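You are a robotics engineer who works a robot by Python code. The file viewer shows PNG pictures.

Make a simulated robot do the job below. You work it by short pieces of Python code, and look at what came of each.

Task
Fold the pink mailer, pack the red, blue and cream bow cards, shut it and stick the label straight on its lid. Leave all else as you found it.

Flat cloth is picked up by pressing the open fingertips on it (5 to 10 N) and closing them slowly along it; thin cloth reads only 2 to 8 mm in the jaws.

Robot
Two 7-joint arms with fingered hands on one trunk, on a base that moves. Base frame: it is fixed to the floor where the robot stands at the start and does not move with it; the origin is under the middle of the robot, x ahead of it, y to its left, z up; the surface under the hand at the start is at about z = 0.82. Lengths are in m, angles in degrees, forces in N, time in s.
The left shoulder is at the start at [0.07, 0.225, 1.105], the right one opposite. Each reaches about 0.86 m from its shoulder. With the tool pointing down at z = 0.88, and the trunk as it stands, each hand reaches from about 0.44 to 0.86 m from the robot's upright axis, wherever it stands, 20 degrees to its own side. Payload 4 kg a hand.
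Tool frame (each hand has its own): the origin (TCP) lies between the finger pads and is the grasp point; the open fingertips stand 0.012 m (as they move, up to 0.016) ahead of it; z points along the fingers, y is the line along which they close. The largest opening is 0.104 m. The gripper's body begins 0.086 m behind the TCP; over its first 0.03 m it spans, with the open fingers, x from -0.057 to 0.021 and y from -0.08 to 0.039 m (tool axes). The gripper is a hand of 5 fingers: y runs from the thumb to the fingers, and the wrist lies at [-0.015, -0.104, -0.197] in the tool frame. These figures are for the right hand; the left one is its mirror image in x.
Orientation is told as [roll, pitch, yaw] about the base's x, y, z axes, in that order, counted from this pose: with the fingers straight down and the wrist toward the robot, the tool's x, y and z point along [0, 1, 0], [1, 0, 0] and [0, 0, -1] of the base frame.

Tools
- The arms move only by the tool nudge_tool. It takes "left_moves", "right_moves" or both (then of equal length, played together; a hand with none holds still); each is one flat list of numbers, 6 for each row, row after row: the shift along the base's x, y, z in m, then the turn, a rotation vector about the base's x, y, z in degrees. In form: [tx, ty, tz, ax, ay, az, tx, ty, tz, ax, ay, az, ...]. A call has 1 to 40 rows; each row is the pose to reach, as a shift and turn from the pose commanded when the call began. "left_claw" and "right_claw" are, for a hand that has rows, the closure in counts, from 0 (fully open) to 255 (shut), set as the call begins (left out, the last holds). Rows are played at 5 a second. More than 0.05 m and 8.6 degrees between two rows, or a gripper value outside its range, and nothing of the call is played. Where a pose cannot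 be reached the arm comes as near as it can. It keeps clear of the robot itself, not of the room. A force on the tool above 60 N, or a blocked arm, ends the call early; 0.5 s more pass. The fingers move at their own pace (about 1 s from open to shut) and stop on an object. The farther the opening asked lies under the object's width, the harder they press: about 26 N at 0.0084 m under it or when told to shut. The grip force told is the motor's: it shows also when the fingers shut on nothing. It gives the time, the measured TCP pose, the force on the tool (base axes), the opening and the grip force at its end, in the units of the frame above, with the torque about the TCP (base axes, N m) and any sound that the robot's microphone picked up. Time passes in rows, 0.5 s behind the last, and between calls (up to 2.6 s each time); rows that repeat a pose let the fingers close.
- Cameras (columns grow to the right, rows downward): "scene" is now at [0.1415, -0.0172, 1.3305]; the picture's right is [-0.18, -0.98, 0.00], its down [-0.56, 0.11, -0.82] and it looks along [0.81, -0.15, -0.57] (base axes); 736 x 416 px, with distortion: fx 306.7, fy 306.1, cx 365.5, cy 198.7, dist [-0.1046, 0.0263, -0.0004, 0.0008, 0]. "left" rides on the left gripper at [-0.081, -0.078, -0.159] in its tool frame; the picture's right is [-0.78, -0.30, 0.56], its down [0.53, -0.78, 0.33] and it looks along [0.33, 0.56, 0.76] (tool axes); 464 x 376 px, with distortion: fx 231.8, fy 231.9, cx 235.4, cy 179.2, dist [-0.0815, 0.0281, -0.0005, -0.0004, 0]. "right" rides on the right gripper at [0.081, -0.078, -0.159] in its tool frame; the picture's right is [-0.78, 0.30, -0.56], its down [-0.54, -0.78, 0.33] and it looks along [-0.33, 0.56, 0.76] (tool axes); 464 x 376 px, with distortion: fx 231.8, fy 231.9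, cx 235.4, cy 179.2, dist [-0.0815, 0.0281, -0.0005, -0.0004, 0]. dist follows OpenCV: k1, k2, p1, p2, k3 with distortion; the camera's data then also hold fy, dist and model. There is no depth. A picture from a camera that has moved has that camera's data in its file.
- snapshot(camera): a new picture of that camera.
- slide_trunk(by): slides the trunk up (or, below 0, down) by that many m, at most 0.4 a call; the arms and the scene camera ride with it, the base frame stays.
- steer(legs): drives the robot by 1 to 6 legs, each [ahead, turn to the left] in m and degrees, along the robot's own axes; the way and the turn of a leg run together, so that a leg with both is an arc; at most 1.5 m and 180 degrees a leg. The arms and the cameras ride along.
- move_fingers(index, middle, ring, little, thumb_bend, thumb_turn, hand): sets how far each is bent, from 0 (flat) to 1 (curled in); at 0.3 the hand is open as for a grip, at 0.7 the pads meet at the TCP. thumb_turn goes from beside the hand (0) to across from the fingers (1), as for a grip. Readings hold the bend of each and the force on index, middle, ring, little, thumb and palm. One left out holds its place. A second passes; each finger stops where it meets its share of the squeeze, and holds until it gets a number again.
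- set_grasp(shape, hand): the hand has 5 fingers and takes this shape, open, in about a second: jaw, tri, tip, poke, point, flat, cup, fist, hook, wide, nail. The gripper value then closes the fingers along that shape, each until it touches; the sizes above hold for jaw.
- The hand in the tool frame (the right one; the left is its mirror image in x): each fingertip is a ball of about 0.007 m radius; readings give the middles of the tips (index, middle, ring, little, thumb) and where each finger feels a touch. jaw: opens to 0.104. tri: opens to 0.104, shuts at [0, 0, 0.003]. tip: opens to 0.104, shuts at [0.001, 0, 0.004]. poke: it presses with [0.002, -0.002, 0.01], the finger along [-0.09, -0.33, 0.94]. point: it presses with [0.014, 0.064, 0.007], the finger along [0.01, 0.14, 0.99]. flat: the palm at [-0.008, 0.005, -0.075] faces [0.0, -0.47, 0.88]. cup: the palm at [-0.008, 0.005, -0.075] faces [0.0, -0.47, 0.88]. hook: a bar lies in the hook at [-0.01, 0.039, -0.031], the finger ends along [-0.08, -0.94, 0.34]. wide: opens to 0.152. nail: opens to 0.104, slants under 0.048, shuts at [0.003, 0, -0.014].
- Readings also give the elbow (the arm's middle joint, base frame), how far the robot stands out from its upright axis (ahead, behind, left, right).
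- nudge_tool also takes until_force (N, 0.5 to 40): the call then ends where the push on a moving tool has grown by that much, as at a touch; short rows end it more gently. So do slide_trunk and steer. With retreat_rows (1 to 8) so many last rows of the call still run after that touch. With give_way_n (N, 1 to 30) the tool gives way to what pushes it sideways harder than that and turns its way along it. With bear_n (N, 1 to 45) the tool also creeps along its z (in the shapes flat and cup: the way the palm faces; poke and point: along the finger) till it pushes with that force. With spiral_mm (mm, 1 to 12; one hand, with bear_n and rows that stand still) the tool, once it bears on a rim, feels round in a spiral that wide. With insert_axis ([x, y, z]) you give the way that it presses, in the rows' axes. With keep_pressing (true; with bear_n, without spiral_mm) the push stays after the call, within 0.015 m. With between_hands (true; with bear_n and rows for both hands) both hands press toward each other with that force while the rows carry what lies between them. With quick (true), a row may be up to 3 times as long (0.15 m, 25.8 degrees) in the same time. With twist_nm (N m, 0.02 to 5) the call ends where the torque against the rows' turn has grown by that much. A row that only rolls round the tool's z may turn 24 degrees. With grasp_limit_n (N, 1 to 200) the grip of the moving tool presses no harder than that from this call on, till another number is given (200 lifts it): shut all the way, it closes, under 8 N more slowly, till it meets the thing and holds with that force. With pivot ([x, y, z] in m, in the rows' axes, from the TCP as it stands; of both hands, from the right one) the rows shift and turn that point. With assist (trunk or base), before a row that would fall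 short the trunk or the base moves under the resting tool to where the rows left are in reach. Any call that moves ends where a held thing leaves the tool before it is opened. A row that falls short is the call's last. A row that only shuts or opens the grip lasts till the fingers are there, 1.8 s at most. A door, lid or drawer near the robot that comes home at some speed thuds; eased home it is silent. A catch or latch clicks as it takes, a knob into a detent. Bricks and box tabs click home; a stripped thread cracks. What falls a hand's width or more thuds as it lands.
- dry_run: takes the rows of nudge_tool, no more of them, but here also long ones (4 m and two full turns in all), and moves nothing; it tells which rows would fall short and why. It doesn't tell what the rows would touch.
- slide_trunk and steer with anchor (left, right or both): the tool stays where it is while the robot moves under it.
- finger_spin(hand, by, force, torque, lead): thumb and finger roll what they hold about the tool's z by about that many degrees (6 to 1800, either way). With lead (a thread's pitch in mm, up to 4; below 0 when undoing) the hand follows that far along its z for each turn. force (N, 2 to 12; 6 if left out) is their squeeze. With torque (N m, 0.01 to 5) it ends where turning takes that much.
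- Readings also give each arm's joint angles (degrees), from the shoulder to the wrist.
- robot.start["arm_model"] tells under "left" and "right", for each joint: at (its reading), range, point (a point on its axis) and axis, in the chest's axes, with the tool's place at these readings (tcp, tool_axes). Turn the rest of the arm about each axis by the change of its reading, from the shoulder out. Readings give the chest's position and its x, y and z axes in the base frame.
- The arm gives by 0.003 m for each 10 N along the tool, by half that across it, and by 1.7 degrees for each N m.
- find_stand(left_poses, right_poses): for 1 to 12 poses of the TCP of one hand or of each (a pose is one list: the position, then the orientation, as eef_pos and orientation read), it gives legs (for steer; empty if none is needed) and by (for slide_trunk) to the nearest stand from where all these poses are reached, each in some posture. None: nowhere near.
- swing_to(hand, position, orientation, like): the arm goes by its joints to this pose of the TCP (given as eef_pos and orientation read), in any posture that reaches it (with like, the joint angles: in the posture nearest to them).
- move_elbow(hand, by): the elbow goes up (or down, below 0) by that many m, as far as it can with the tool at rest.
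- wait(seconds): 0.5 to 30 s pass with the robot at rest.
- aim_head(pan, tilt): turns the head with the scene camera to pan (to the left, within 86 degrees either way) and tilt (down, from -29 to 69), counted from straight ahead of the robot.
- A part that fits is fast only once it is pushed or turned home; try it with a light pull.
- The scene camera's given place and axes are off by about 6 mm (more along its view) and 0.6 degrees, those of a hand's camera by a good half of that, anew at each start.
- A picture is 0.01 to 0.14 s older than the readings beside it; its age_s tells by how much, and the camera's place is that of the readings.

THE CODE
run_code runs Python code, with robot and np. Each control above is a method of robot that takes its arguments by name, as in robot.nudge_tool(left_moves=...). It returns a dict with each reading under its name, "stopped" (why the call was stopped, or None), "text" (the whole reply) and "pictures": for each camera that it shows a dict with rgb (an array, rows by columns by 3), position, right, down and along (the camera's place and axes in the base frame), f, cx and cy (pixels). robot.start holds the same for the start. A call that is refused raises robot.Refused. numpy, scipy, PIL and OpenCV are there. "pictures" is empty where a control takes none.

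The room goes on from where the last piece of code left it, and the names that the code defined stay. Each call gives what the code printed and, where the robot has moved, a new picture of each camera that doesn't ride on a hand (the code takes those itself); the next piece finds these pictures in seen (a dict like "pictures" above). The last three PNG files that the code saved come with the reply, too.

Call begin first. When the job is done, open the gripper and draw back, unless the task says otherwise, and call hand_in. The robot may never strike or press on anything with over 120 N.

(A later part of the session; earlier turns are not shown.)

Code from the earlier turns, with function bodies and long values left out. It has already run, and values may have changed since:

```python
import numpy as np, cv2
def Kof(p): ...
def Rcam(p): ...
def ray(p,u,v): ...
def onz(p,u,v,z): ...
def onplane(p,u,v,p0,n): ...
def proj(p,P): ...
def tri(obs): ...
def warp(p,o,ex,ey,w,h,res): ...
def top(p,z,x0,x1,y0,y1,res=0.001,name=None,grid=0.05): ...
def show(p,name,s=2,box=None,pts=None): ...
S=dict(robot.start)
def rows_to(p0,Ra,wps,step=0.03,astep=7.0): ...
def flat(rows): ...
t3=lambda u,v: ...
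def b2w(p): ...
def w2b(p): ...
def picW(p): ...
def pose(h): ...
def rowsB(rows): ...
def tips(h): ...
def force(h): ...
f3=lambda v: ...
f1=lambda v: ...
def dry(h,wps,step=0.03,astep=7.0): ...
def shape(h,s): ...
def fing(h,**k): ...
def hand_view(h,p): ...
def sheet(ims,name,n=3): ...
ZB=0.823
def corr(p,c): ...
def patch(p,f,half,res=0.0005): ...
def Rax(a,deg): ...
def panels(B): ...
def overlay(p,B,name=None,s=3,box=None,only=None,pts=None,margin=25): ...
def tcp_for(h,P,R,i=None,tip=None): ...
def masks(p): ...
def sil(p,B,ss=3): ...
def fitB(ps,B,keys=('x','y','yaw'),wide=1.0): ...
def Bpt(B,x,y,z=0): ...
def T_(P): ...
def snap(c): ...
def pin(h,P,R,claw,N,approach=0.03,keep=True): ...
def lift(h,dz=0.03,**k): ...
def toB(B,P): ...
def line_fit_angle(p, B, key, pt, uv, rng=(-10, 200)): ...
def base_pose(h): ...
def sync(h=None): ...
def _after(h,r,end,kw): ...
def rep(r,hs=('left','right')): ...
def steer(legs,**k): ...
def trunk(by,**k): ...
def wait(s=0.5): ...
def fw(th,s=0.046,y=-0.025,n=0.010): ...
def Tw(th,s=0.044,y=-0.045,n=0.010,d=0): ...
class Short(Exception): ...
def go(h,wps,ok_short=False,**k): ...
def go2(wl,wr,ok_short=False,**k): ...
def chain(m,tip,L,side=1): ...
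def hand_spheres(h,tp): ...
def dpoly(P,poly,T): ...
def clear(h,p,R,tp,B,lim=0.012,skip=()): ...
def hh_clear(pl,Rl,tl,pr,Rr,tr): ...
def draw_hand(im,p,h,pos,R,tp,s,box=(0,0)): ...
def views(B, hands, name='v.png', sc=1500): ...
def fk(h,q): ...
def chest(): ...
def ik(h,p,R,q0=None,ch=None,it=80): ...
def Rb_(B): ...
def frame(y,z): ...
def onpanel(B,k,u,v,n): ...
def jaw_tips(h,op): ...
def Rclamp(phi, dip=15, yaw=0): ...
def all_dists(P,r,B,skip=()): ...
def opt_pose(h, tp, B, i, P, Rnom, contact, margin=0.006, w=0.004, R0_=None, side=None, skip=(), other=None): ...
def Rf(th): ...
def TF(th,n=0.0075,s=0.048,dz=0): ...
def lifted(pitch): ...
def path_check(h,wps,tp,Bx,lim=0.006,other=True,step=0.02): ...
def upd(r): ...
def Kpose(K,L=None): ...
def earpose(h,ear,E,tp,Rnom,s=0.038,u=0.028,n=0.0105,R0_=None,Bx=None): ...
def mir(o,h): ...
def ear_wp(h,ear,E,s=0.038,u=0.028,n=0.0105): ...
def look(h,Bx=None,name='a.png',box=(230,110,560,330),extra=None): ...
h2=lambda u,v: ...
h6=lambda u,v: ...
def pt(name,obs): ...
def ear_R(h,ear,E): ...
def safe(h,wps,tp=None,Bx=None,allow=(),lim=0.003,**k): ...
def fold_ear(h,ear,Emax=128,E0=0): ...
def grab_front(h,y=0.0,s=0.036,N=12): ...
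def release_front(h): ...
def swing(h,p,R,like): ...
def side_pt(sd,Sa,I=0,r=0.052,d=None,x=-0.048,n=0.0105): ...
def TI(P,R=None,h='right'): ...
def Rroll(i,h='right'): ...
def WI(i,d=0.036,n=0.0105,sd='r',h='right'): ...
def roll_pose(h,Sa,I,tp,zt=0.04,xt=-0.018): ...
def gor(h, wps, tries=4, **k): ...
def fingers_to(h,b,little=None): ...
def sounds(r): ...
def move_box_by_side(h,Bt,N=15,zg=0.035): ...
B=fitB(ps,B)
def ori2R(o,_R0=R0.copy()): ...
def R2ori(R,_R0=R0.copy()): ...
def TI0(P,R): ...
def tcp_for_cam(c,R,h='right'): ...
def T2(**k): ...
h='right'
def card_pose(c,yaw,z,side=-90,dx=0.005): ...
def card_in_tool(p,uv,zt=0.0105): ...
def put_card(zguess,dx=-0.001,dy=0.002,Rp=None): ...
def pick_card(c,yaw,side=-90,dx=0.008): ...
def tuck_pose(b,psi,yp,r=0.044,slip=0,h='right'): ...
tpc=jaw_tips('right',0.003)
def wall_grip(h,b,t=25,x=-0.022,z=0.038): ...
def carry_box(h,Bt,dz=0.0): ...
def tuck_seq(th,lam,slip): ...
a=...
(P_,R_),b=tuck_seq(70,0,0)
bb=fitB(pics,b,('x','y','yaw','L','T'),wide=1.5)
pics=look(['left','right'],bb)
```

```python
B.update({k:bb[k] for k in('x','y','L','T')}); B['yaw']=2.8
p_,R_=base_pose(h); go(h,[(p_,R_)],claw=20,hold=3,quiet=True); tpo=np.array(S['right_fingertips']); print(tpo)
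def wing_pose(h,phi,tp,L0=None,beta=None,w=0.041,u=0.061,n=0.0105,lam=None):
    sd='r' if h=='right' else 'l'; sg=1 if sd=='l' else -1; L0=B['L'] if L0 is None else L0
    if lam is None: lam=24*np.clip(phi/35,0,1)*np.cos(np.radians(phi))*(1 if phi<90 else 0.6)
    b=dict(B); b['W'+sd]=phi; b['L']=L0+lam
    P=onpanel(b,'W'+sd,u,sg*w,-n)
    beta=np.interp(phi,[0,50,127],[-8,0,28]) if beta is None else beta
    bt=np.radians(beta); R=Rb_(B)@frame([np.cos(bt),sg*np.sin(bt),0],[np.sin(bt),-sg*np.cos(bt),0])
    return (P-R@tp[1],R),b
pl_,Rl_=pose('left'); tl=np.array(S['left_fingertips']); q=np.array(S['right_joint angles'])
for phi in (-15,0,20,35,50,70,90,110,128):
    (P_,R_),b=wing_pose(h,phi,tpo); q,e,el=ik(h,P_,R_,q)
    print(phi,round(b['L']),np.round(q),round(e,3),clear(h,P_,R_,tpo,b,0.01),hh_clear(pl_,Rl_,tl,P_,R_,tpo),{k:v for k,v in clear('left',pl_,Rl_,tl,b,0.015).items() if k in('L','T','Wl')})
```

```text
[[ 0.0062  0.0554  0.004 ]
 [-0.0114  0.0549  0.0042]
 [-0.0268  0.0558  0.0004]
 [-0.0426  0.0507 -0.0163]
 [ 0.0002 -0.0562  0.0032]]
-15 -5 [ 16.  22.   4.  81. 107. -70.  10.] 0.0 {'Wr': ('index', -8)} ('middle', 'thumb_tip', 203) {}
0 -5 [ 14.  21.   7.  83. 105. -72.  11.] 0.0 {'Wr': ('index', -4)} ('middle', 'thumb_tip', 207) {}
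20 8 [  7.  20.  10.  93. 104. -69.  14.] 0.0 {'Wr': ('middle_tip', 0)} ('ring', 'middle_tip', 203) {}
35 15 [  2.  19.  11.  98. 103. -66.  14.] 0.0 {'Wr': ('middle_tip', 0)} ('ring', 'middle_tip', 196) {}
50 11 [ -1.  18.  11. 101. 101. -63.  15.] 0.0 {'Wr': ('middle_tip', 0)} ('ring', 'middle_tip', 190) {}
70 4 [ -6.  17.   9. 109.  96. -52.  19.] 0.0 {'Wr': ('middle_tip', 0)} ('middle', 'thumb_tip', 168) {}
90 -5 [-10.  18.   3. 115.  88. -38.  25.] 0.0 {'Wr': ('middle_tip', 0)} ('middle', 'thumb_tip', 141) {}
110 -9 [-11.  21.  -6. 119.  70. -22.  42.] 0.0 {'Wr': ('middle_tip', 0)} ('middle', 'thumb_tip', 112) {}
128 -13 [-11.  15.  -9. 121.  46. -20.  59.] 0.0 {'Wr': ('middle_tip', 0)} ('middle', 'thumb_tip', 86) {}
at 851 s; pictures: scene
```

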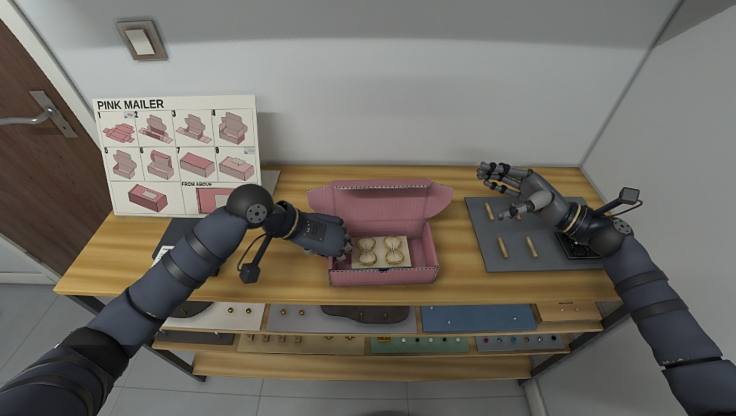

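```python
(P0_,R_),b=wing_pose(h,0,tpo,n=0.024)
r=safe(h,[(P0_+Rb_(B)@[0,-0.06,0],R_),(P0_,R_)],tp=tpo,quiet=True)
r=go(h,[wing_pose(h,phi,tpo)[0] for phi in (0,20,35,50,70)],step=0.005,astep=3,hold=1)
b=wing_pose(h,70,tpo)[1]
pics=look(['left','right'],b); print(force('left'))
bb=fitB(pics,b,('x','y','yaw','L','Wr'),wide=1.5)
```

```text
t=856.9 stop=None
 r p=[0.5393 -0.1490 0.9563] o=[89.8 0.0 -4.4] F=[0.4 -1.7 -0.1] open=0.0952 ff=[1.6, 0.0, 0.0, 0.1, 0.1, 0.0]
   touch [[0.0065, 0.0377, -0.0228], None, None, None, None]
[-1.46446586  1.75081116  8.3       ]
fit {'x': 0.5467, 'y': -0.0285, 'yaw': -4.5789, 'L': 4.212, 'Wr': 88.0963} cost 7919
at 857 s; pictures: scene, a.png
```

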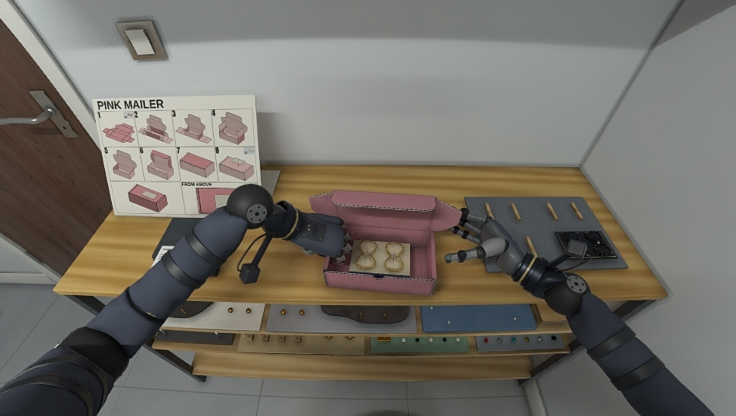

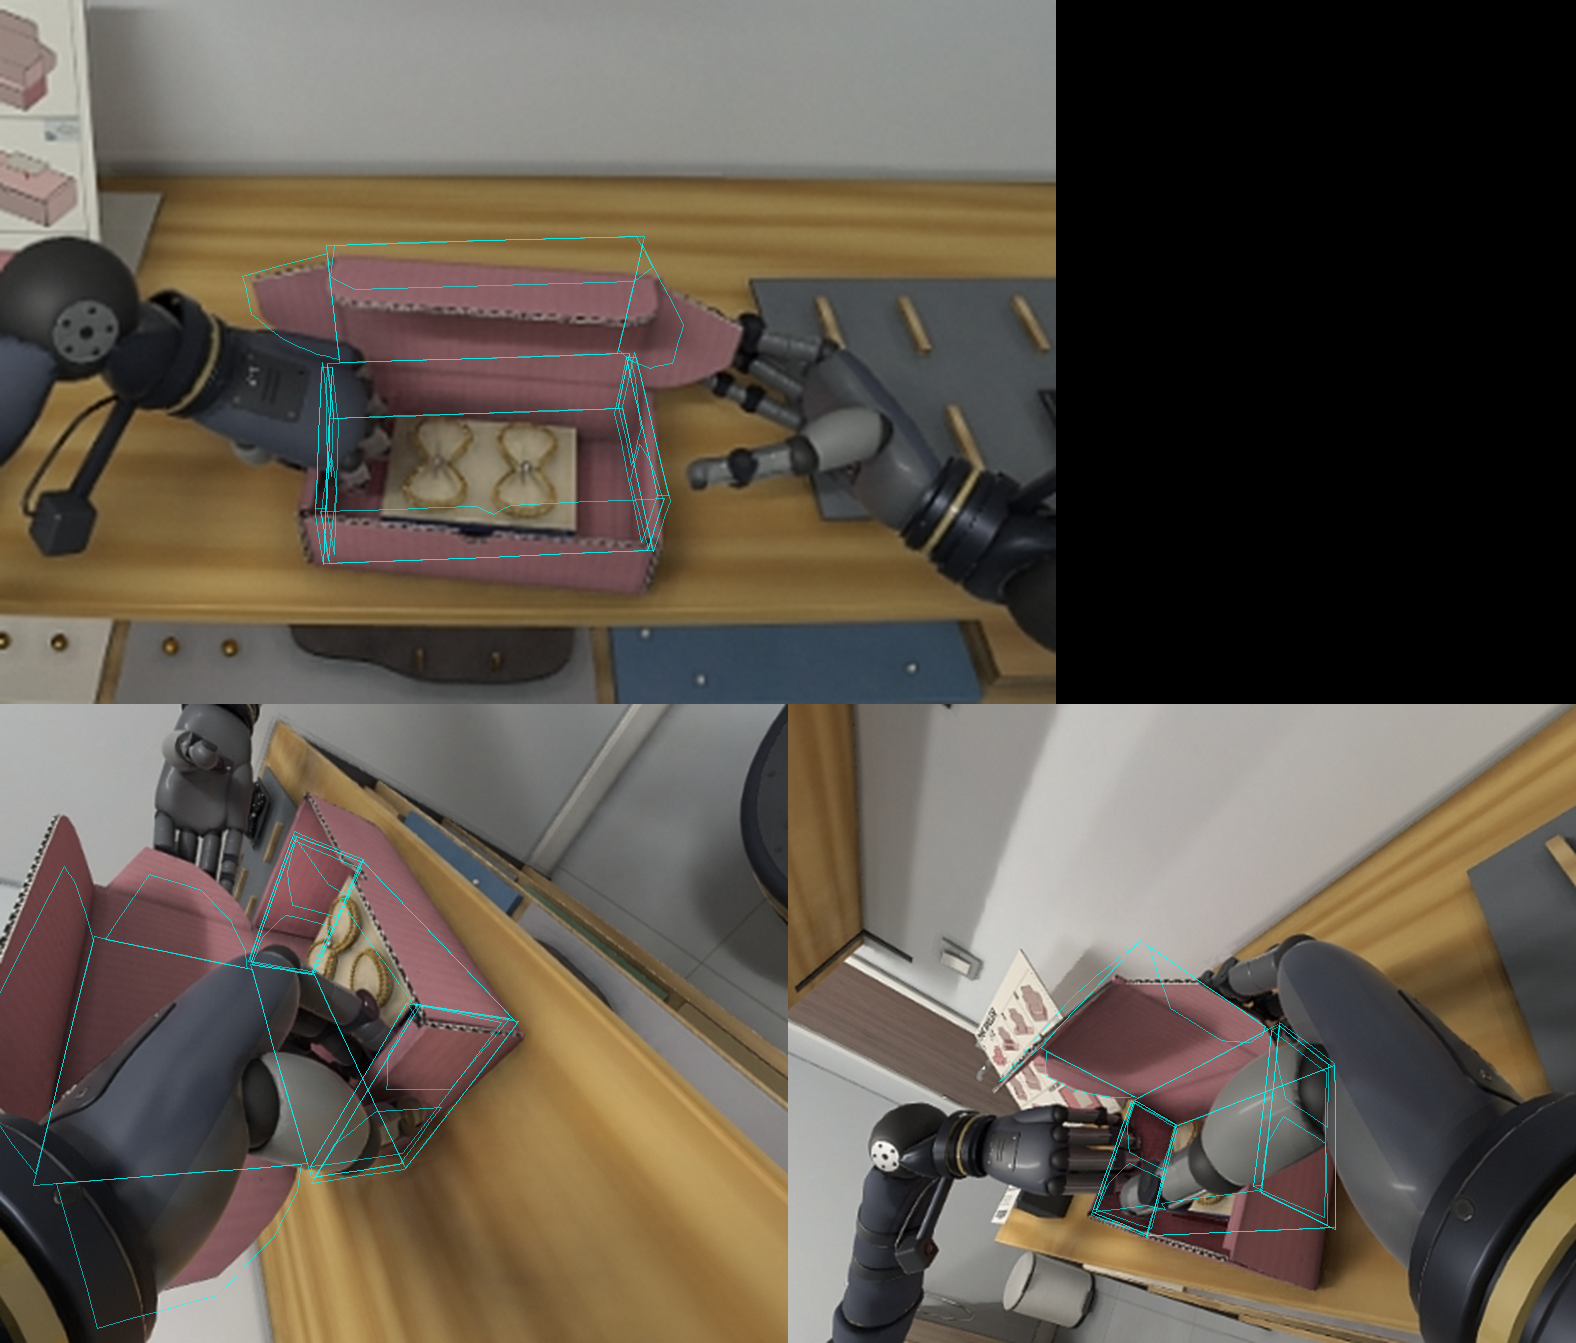

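```python
b=dict(B); b.update(x=0.5467,y=-0.0285,yaw=-4.6,L=5,Wr=20)
bb=fitB(pics,b,('x','y','yaw','L','Wr'),wide=1); bb=fitB(pics,bb,('x','y','yaw','L','Wr','T'),wide=0.7)
pics=look(['left','right'],bb)
print(np.round(toB(bb,tips(h)),4)); print(np.round(toB(bb,panels(bb)['Wr']),4)); print(S['left_finger forces'],S['left_touch'])
```

```text
fit {'x': 0.5466, 'y': -0.028, 'yaw': -4.9956, 'L': 4.5856, 'Wr': 20.8649} cost 6605
fit {'x': 0.548, 'y': -0.0281, 'yaw': -5.2025, 'L': 7.3036, 'Wr': 17.4901, 'T': 63.076} cost 6103
[[ 0.0576 -0.1164  0.1395]
 [ 0.0571 -0.1163  0.1219]
 [ 0.058  -0.1201  0.1065]
 [ 0.0532 -0.1369  0.0908]
 [-0.054  -0.1188  0.1335]]
[[ 0.0605 -0.097   0.0656]
 [ 0.0554 -0.1113  0.0711]
 [ 0.0474 -0.1313  0.0874]
 [ 0.0393 -0.1485  0.1137]
 [ 0.0356 -0.1485  0.1505]
 [ 0.0499 -0.097   0.17  ]]
[9.9, 5.8, 3.6, 0.0, 20.0, 0.1] [[-0.0075, 0.0033, 0.0026], [0.0114, 0.0023, 0.0026], [0.0261, 0.0011, -0.0007], None, [0.0013, -0.0066, 0.0029]]
at 857 s; pictures: a.png
```

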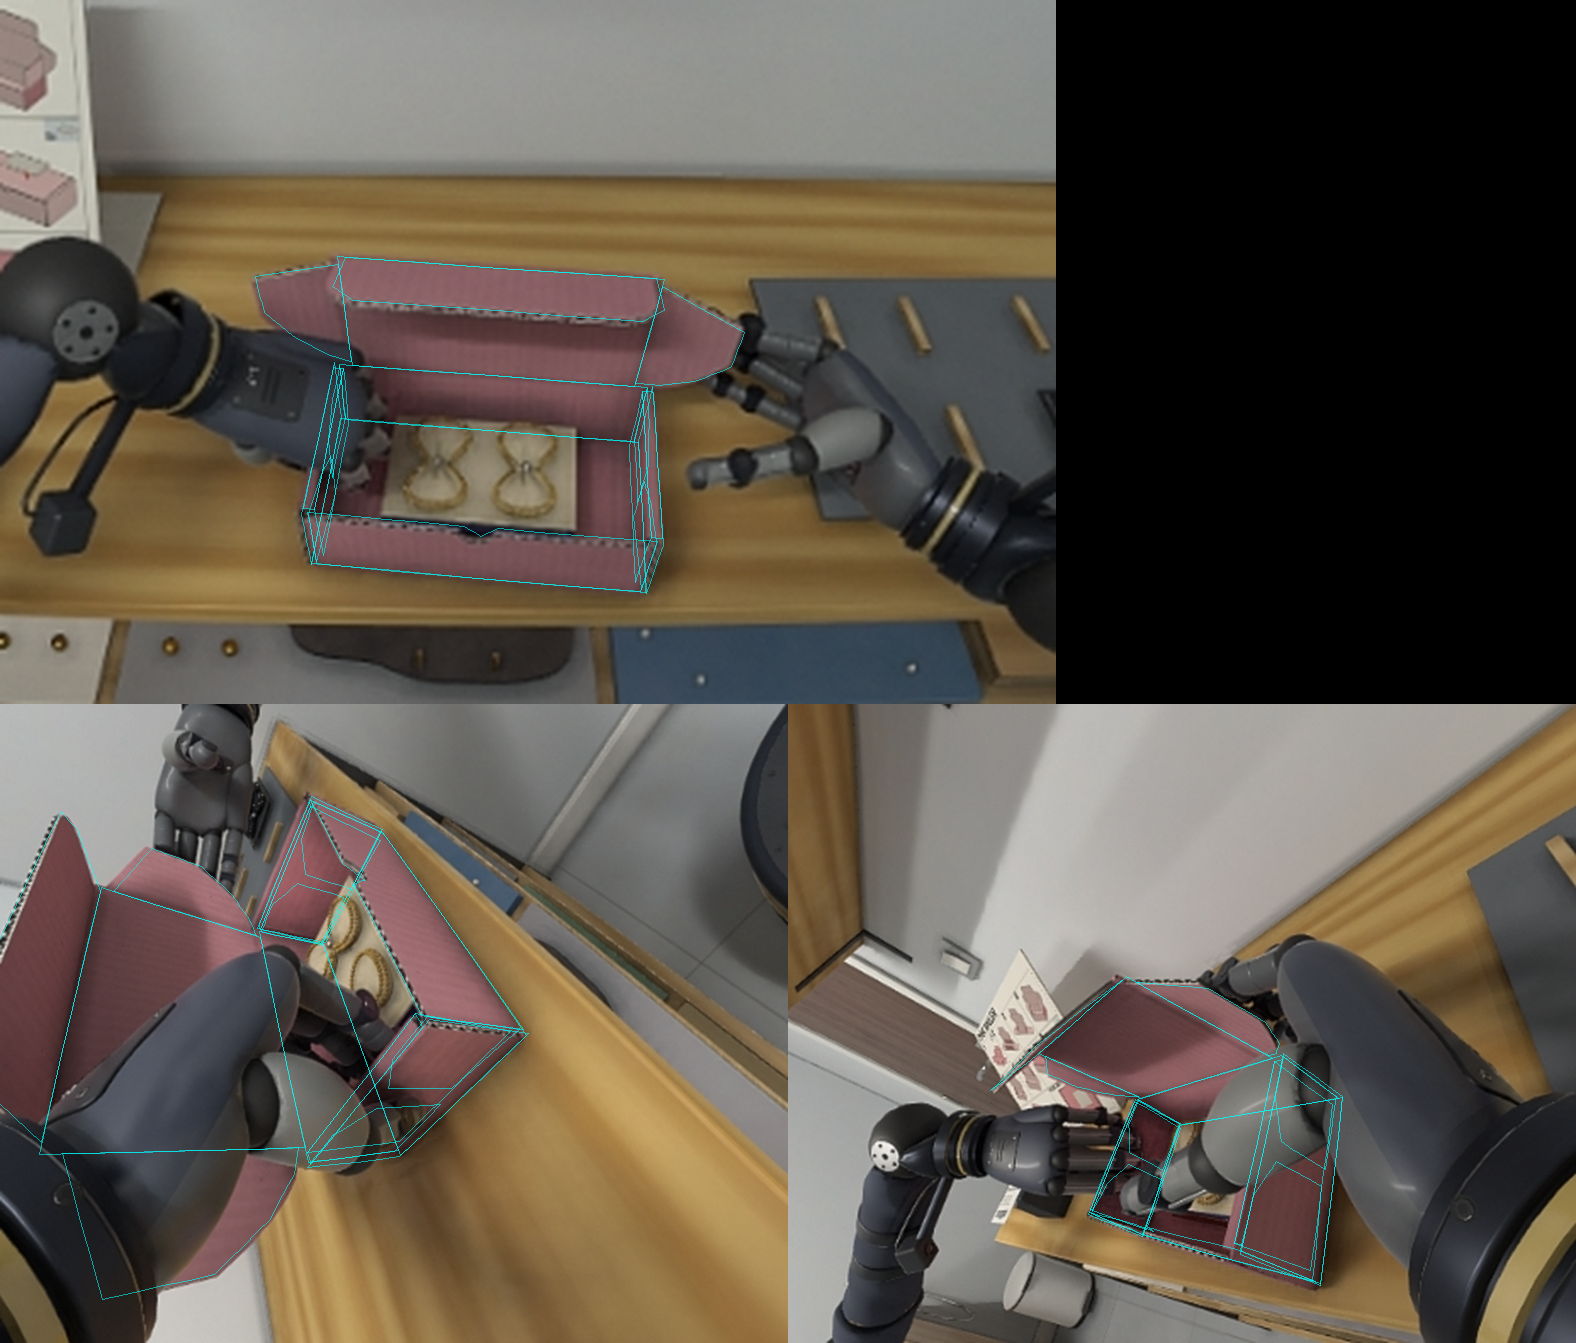

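```python
B.update({k:bb[k] for k in('x','y','yaw')}); B['L']=0; B['T']=70
p_,Rl_=base_pose('left'); r=go('left',[(p_-[0,0,0.005],Rl_)],step=0.002,hold=2)
cE=np.array([0.0065,0.0377,-0.0228])
def Rbeta(beta,h='right'):
    sg=1 if h=='left' else -1; bt=np.radians(beta); return Rb_(B)@frame([np.cos(bt),sg*np.sin(bt),0],[np.sin(bt),-sg*np.cos(bt),0])
def edge_pose(h,phi,lam,beta,u=0.079):
    sd='r' if h=='right' else 'l'; sg=1 if sd=='l' else -1; b=dict(B); b['W'+sd]=phi; b['L']=lam
    R=Rbeta(beta,h); c=cE*[-sg,1,1]; return (onpanel(b,'W'+sd,u,sg*0.054,-0.002)-R@c,R),b
pl_,Rl_=pose('left'); tl=np.array(S['left_fingertips']); q=np.array(S['right_joint angles'])
print(pose(h)[0],edge_pose(h,19,6,0)[0][0])
SEQ=[(20,6,15),(24,5,30),(32,3,42),(45,2,52),(58,1,60)]
for a in SEQ:
    (P_,R_),b=edge_pose(h,*a); q,e,el=ik(h,P_,R_,q)
    print(a,np.round(q),round(e,3),np.round(el,2),clear(h,P_,R_,tpo,b,0.01),hh_clear(pl_,Rl_,tl,P_,R_,tpo))
for phi in (75,90,110,128):
    (P_,R_),b=wing_pose(h,phi,tpo,beta=60,lam=0,w=0.04,u=0.062); q,e,el=ik(h,P_,R_,q)
    print(phi,np.round(P_,3),np.round(q),round(e,3),np.round(el,2),clear(h,P_,R_,tpo,b,0.01),hh_clear(pl_,Rl_,tl,P_,R_,tpo))
```

```text
t=858.4 stop=None
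 l p=[0.5478 0.0738 0.8614] o=[20.7 -0.2 -99.6] F=[-1.1 2.0 14.7] Fm=[-0.9 1.6 15.3] open=0.005 ff=[9.9, 5.6, 3.6, 0.0, 20.2, 0.0]
   touch [[-0.0071, 0.0033, 0.0032], [0.0096, 0.0023, 0.0026], [0.0277, 0.0007, -0.0004], None, [0.0017, -0.0068, 0.0031]]
[ 0.53804768 -0.15002049  0.9561    ] [ 0.53800447 -0.15357837  0.95562272]
(20, 6, 15) [ -9.  43. -18. 117.  92.  -1.  35.] 0.0 [ 0.11 -0.45  0.95] {'Wr': ('index', 0)} ('middle', 'thumb_tip', 148)
(24, 5, 30) [  6.  53. -46. 122. 120.  37.  10.] 0.0 [ 0.16 -0.48  0.99] {'Wr': ('index', 0)} ('middle', 'thumb_tip', 126)
(32, 3, 42) [  4.  43. -46. 124. 123.  50.  -2.] 0.0 [ 0.16 -0.44  0.95] {'Wr': ('index', 0)} ('middle', 'thumb_tip', 111)
(45, 2, 52) [ -3.  28. -40. 123. 118.  54. -14.] 0.0 [ 0.13 -0.37  0.9 ] {'Wr': ('index', 0)} ('middle', 'thumb_tip', 97)
(58, 1, 60) [ -6.  16. -37. 121. 110.  56. -19.] 0.0 [ 0.11 -0.3   0.88] {'Wr': ('index', 0)} ('middle', 'thumb_tip', 85)
75 [ 0.537 -0.099  0.959] [ -9.  14. -39. 122. 107.  57. -20.] 0.0 [ 0.09 -0.29  0.88] {'Wr': ('index', -1)} ('middle', 'thumb_tip', 71)
90 [ 0.534 -0.089  0.959] [ -9.  13. -40. 122. 105.  58. -20.] 0.0 [ 0.09 -0.29  0.87] {'Wr': ('middle_tip', 0)} ('middle', 'thumb_tip', 61)
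110 [ 0.534 -0.075  0.959] [ -8.  11. -42. 120. 104.  59. -20.] 0.0 [ 0.1  -0.28  0.87] {'Wr': ('middle_tip', 0)} ('middle', 'thumb_tip', 47)
128 [ 0.538 -0.063  0.959] [ -6.  10. -43. 119. 103.  60. -20.] 0.0 [ 0.11 -0.27  0.87] {'Wr': ('middle_tip', 0)} ('middle', 'thumb_tip', 35)
at 858 s; pictures: scene
```

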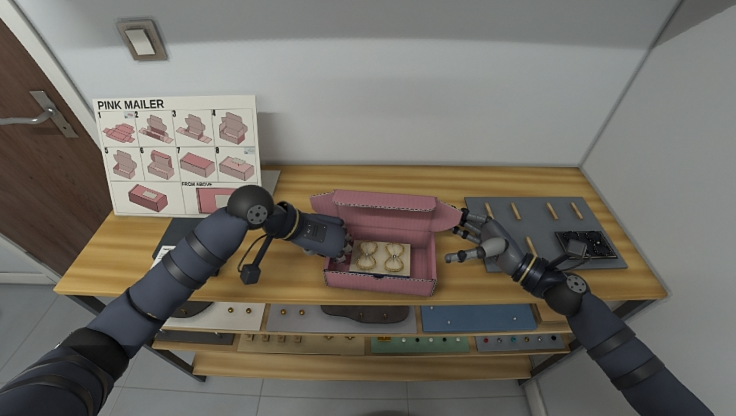

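```python
SEQ=[(21,6,15),(26,5,28),(36,3,38),(48,2,45),(58,1,48)]
wp=[(edge_pose(h,*a)[0][0]+Rb_(B)@[0,0.002,0],edge_pose(h,*a)[0][1]) for a in SEQ]
print(dry(h,wp,step=0.005,astep=3))
r=go(h,wp,step=0.005,astep=3,hold=1); print(S['right_joint angles'])
b=edge_pose(h,*SEQ[-1])[1]
pics=look(['left','right'],b); print(force('left'))
bb=fitB(pics,b,('x','y','yaw','L','Wr'),wide=1.5)
```

```text
every row is in reach
t=863.1 stop=None
 r p=[0.5490 -0.1119 0.9573] o=[89.9 0.1 -53.3] F=[-0.5 -1.8 -0.1] open=0.095 ff=[1.4, 0.0, 0.0, 0.1, 0.0, 0.0]
   touch [[0.0081, 0.0347, -0.0275], None, None, None, None]
[-6.3, 26.7, -36.3, 124.3, 119.1, 47.5, -16.7]
[ 0.84839557  1.38932536 14.3       ]
fit {'x': 0.5442, 'y': -0.0281, 'yaw': -4.7342, 'L': 0.9158, 'Wr': 53.9297} cost 7873
at 863 s; pictures: scene, a.png
```

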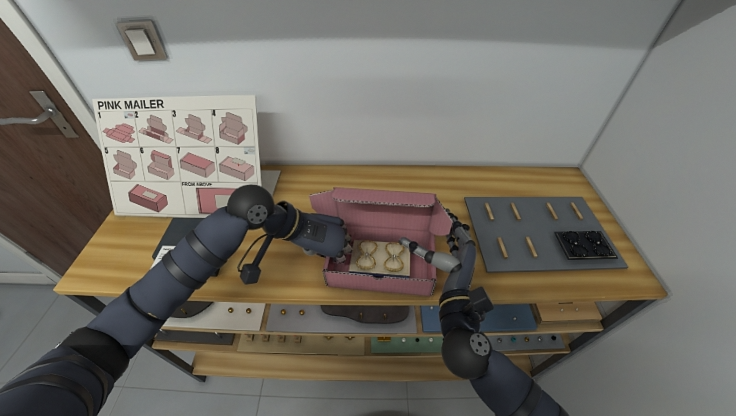

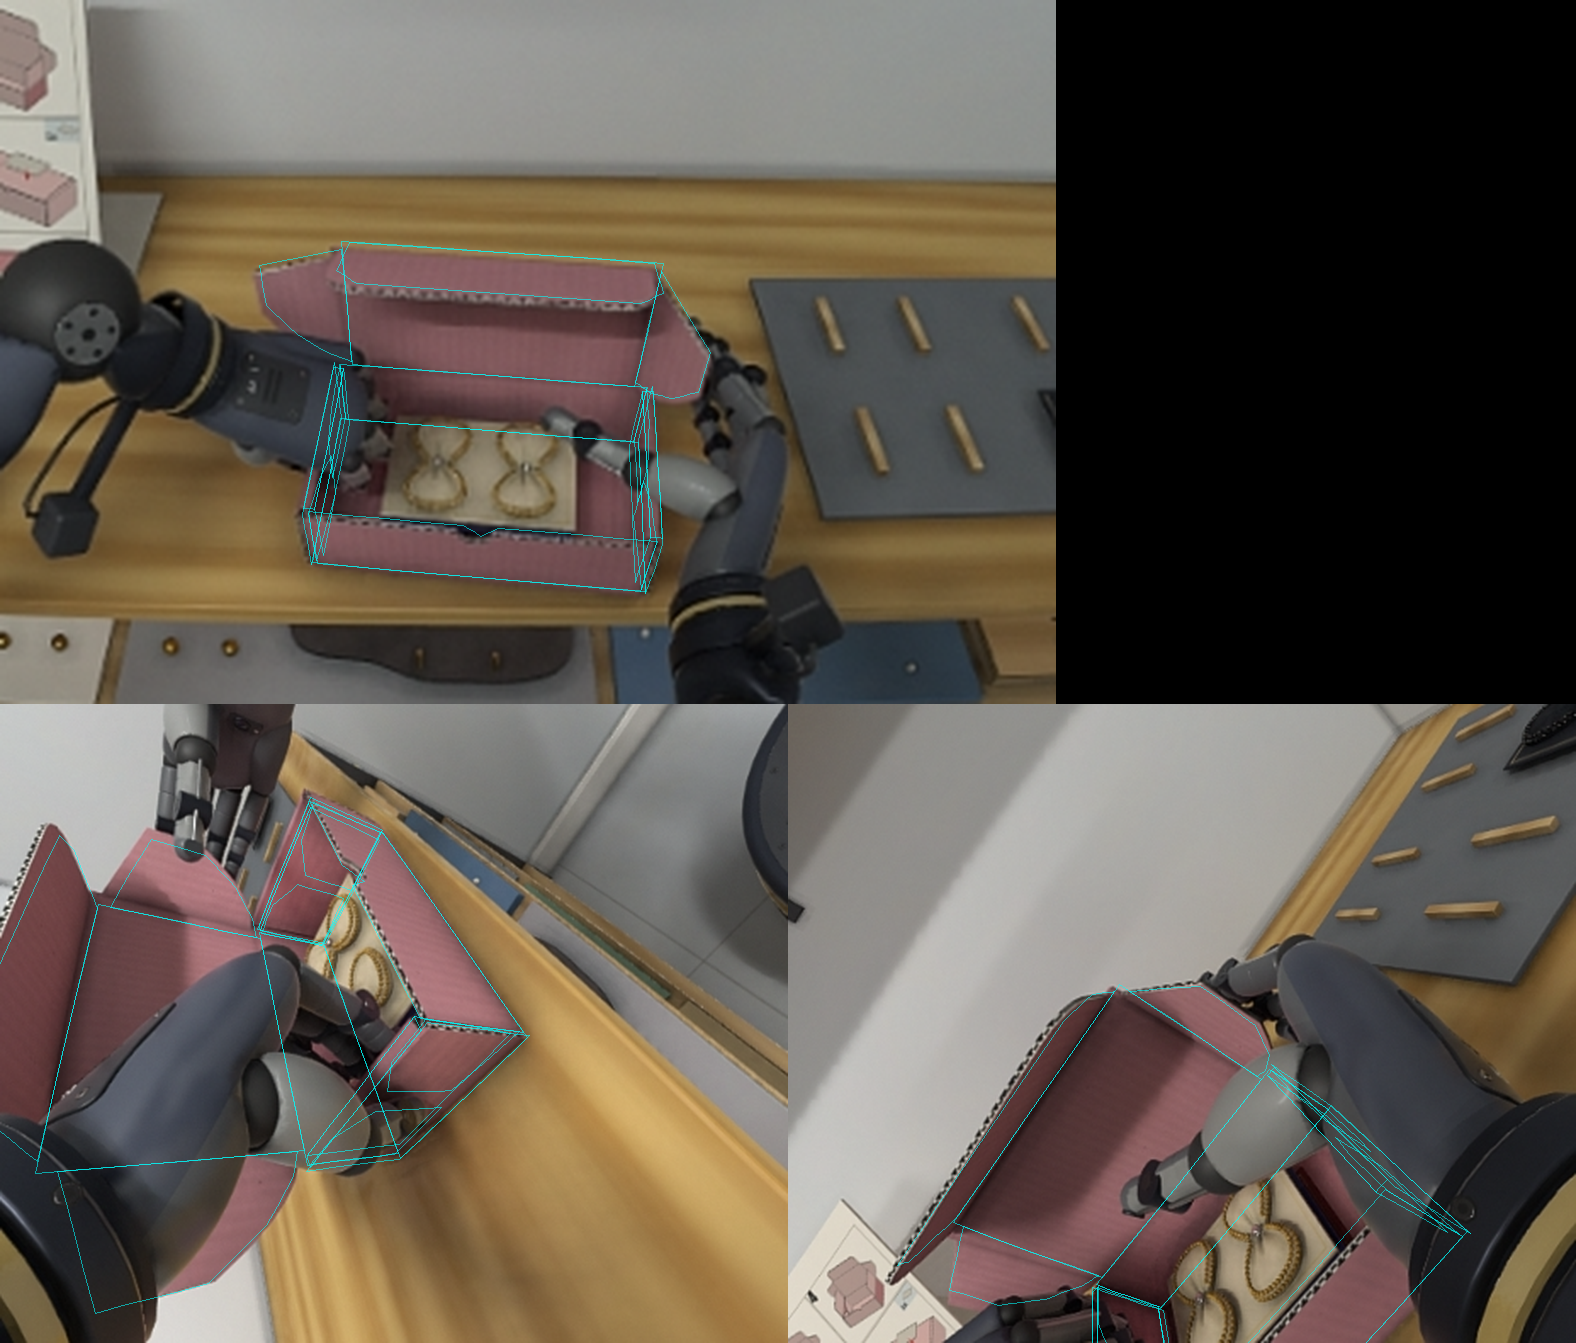

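```python
B.update(x=0.546,y=-0.028,yaw=-4.9)
wp=[wing_pose(h,phi,tpo,beta=50,lam=0,w=0.04,u=0.062)[0] for phi in (72,90,108)]
r=go(h,wp,step=0.004,astep=3,hold=1)
b=dict(B); b['Wr']=105
pics=look(['left','right'],b); print(force('left'))
bb=fitB(pics,b,('x','y','yaw','L','Wr'),wide=1.5); print(np.round(toB(bb,tips(h)),4))
```

```text
t=866.7 stop=None
 r p=[0.5246 -0.0827 0.9607] o=[90.1 -0.1 -54.8] F=[1.8 -2.7 1.2] open=0.0945 ff=[1.3, 1.1, 0.0, 0.0, 0.0, 0.0]
   touch [[0.0062, 0.0498, 0.0087], [-0.011, 0.0498, 0.0088], None, None, None]
[-0.16766492  2.41285898 14.3       ]
fit {'x': 0.5463, 'y': -0.0269, 'yaw': -4.7275, 'L': 0.9046, 'Wr': 88.9585} cost 8138
[[ 0.02   -0.0957  0.1436]
 [ 0.0208 -0.0962  0.1266]
 [ 0.0179 -0.0994  0.1107]
 [ 0.0038 -0.109   0.0944]
 [-0.0506 -0.0123  0.1378]]
at 867 s; pictures: scene, a.png
```

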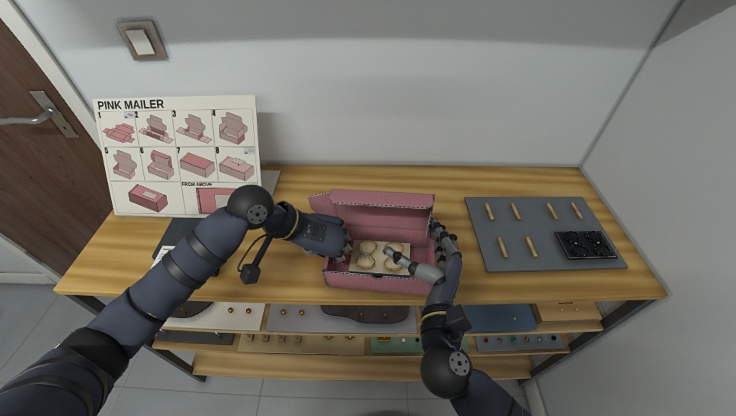

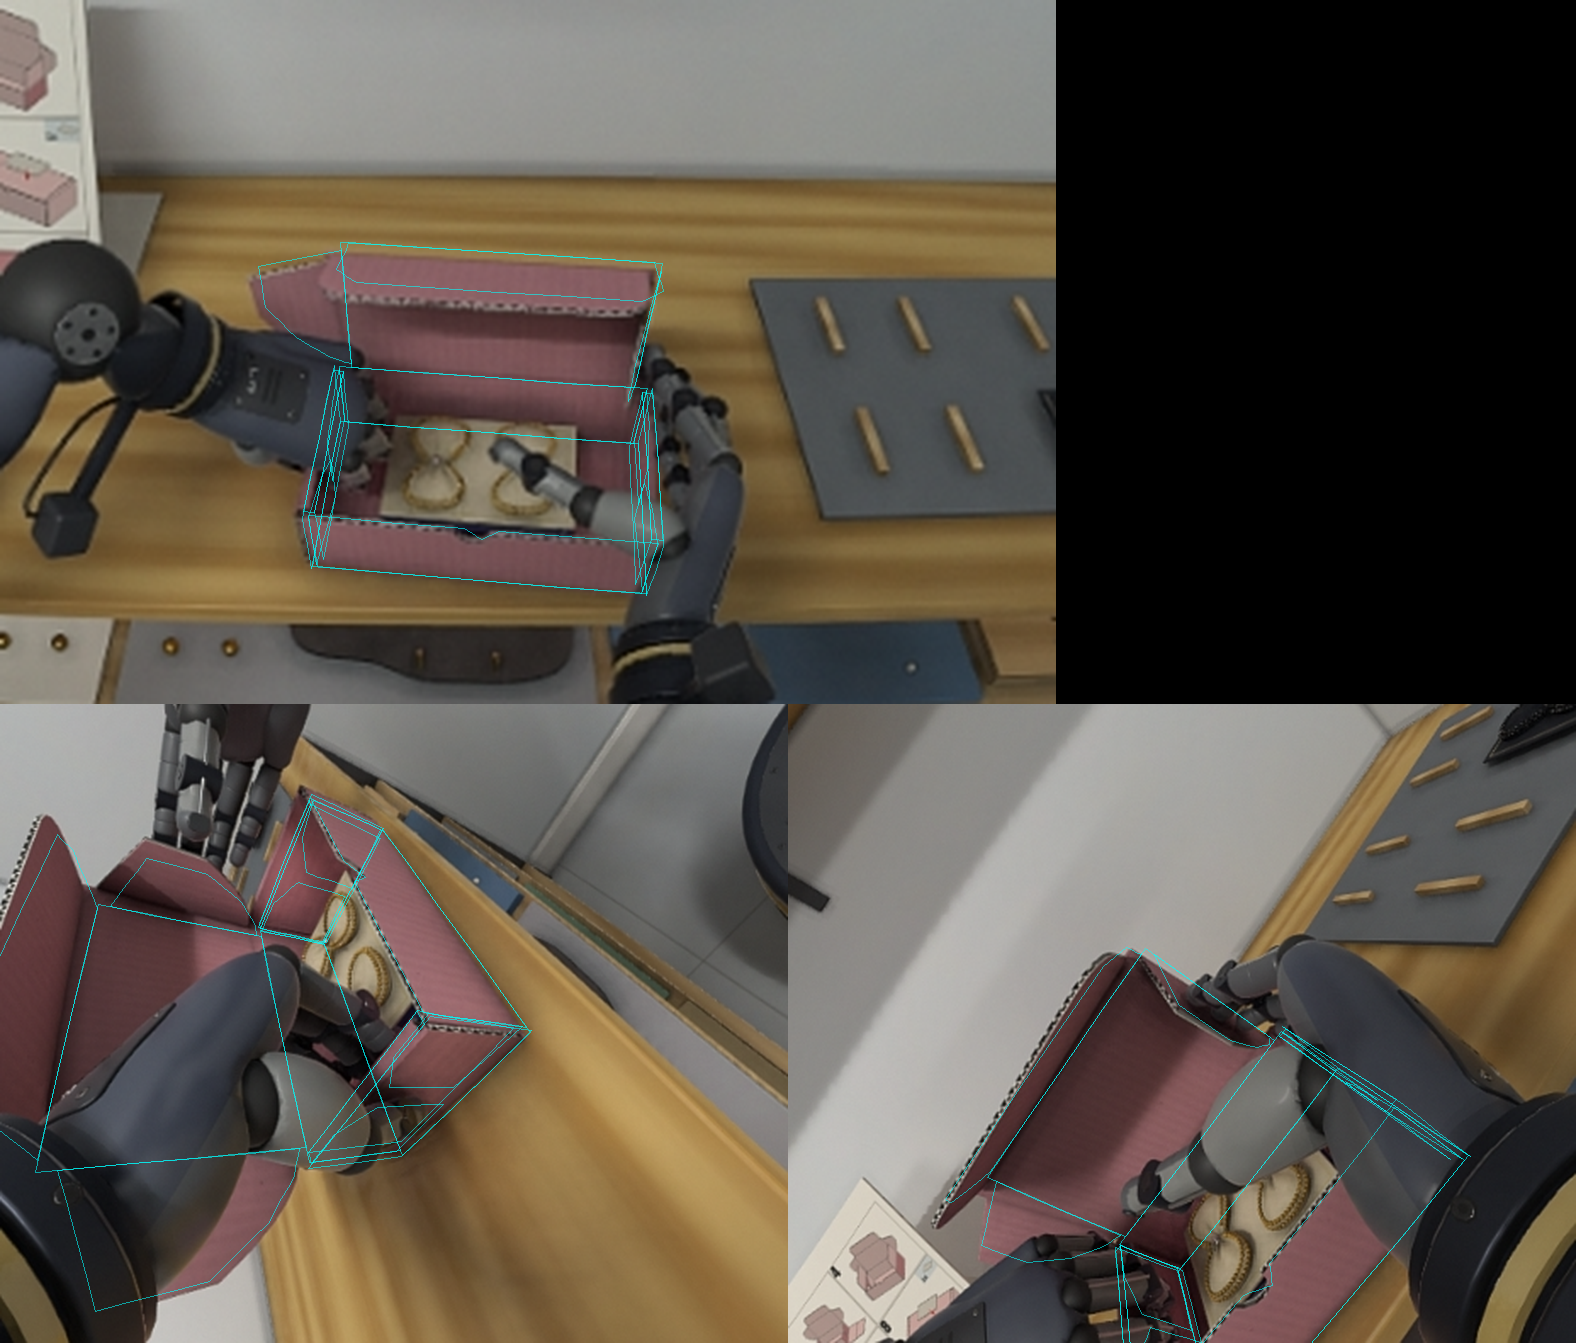

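```python
b=dict(B); b.update(Wr=98,L=2,roll=-2,z=ZB+0.004)
bb=fitB(pics,b,('roll','z','L','Wr'),wide=0.6); bb=fitB(pics,bb,('x','y','yaw','roll','z','L','Wr'),wide=0.5)
pics=look(['left','right'],bb)
```

```text
fit {'roll': -2.0456, 'z': 0.8285, 'L': 5.1789, 'Wr': 94.1091} cost 6274
fit {'x': 0.5439, 'y': -0.0284, 'yaw': -6.2944, 'roll': -2.6848, 'z': 0.8293, 'L': 5.9587, 'Wr': 98.6868} cost 5757
at 867 s; pictures: a.png
```

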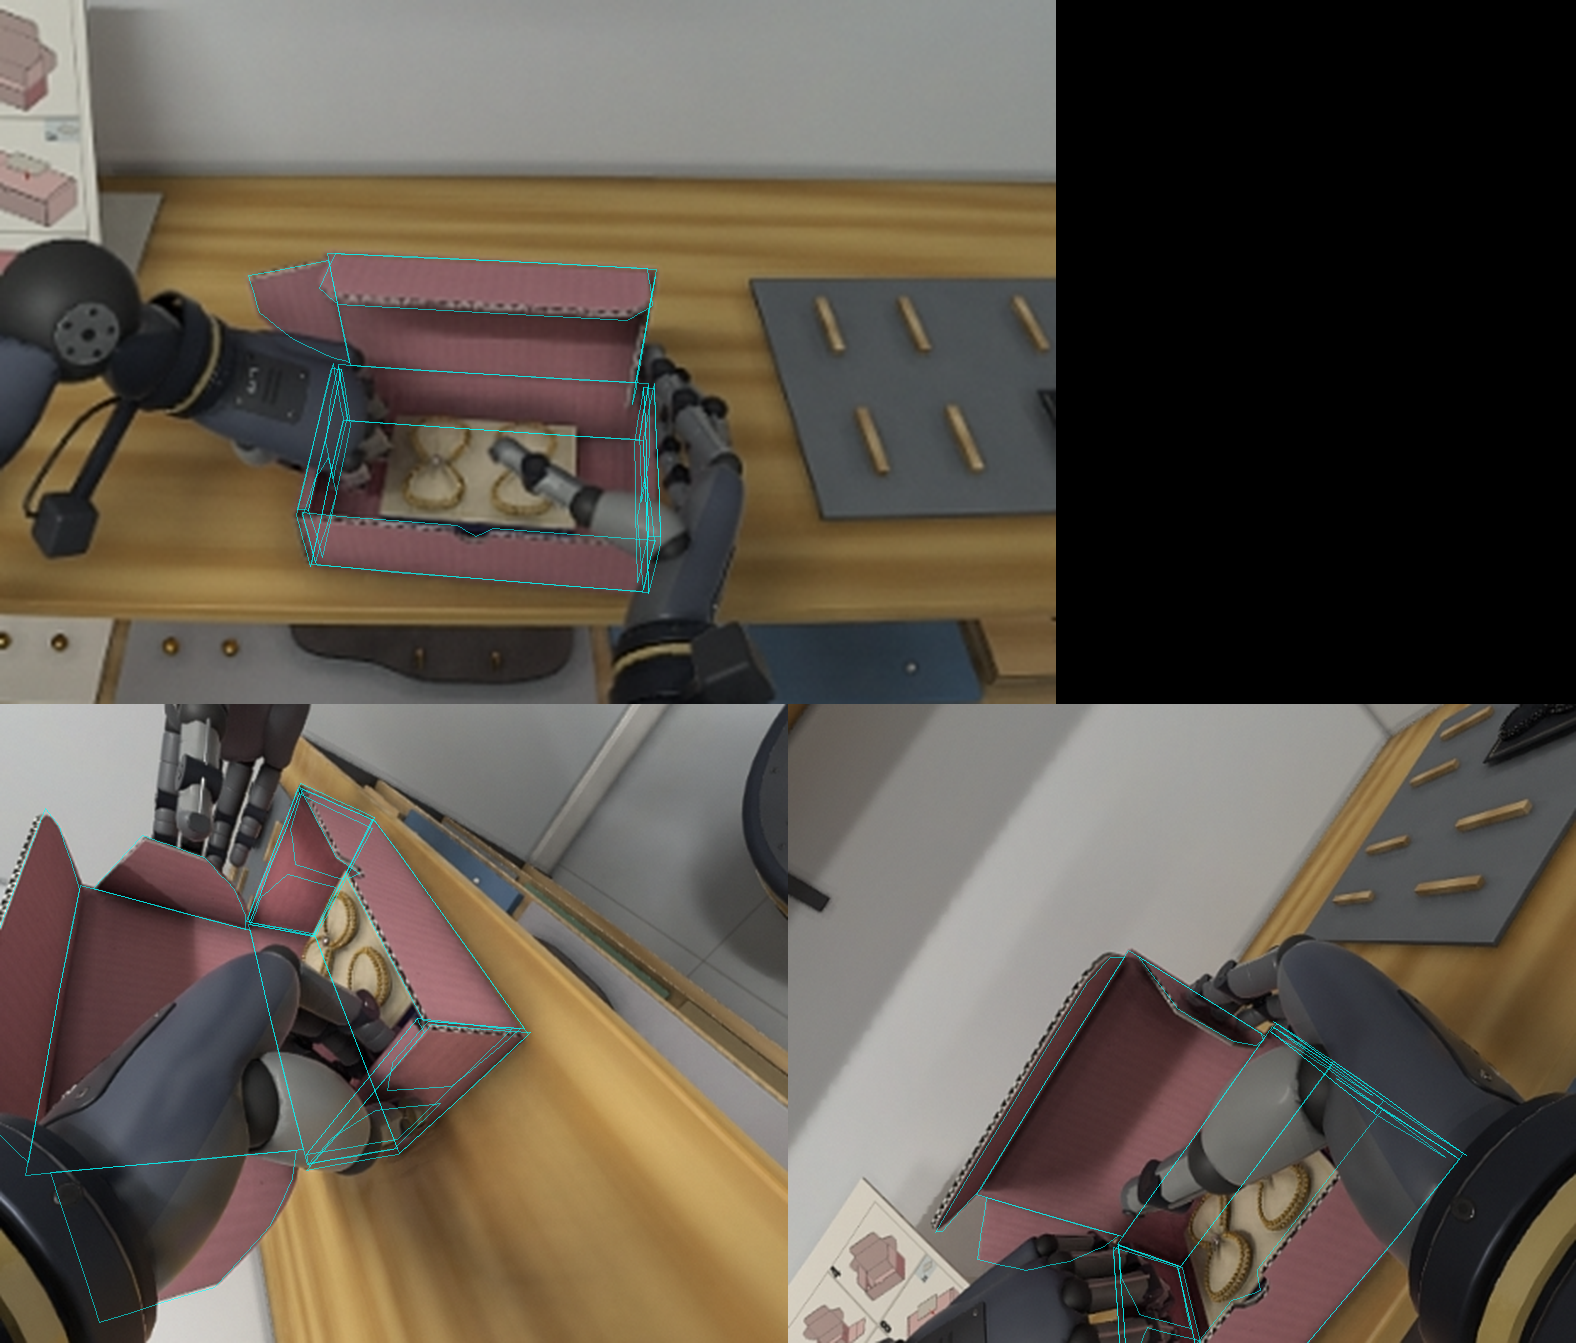

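```python
Tw=panels(bb)['TWr']; Lc=(tips(h)-Tw[0])@Tw[1]; print(np.round(Lc[:3],4))
R_=base_pose(h)[1]; tpn=np.array(S['right_fingertips']); wp=[]
off_=base_pose(h)[0]-pose(h)[0]
for phi,ro,L_ in ((108,-2,5),(118,-1.3,3),(128,-0.7,1)):
    b=dict(bb); b.update(Wr=phi,roll=ro,z=ZB+0.109*np.sin(np.radians(-ro)),L=L_)
    P=onpanel(b,'Wr',Lc[1,0],Lc[1,1]-0.002,Lc[1,2]); wp.append((P-R_@tpn[1]+off_,R_)); print(np.round(wp[-1][0],4),clear(h,*wp[-1],tpn,b,0.01))
r=go(h,wp,step=0.003,hold=2)
pics=look(['left','right'],b); print(force('left'))
bb=fitB(pics,b,('roll','z','L','Wr'),wide=0.8); bb=fitB(pics,bb,('x','y','yaw','roll','z','L','Wr'),wide=0.5)
pics=look(['left','right'],bb)
```

```text
[[ 0.0738 -0.0297 -0.0073]
 [ 0.0568 -0.0302 -0.007 ]
 [ 0.041  -0.0338 -0.0101]]
[ 0.5237 -0.0772  0.9558] {'F': ('palm', 9), 'Wr': ('middle_tip', -4), 'Sr': ('palm', 8), 'Gr': ('little', 6)}
[ 0.5272 -0.0734  0.9545] {'F': ('palm', 8), 'Wr': ('middle_tip', -4), 'Sr': ('palm', 8), 'Gr': ('little', 6)}
[ 0.5316 -0.0697  0.9535] {'F': ('palm', 8), 'Wr': ('middle_tip', -4), 'Sr': ('palm', 9), 'Gr': ('palm', 7), 'Ir': ('palm', 10)}
t=868.8 stop=None
 r p=[0.5313 -0.0702 0.9529] o=[90.0 -0.1 -54.8] F=[-1.1 -1.7 -0.4] Fm=[-0.9 -2.4 0.0] open=0.0947 ff=[0.0, 2.2, 0.1, 0.0, 0.1, 0.0]
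   touch [None, [-0.0154, 0.0574, 0.0125], None, None, None]
[ 0.22672043  2.9997663  14.1       ]
fit {'roll': -1.5125, 'z': 0.8273, 'L': 1.0956, 'Wr': 126.5285} cost 5878
fit {'x': 0.5447, 'y': -0.0293, 'yaw': -6.1613, 'roll': -1.693, 'z': 0.8269, 'L': 1.0607, 'Wr': 126.773} cost 5802
at 869 s; pictures: scene, a.png
```

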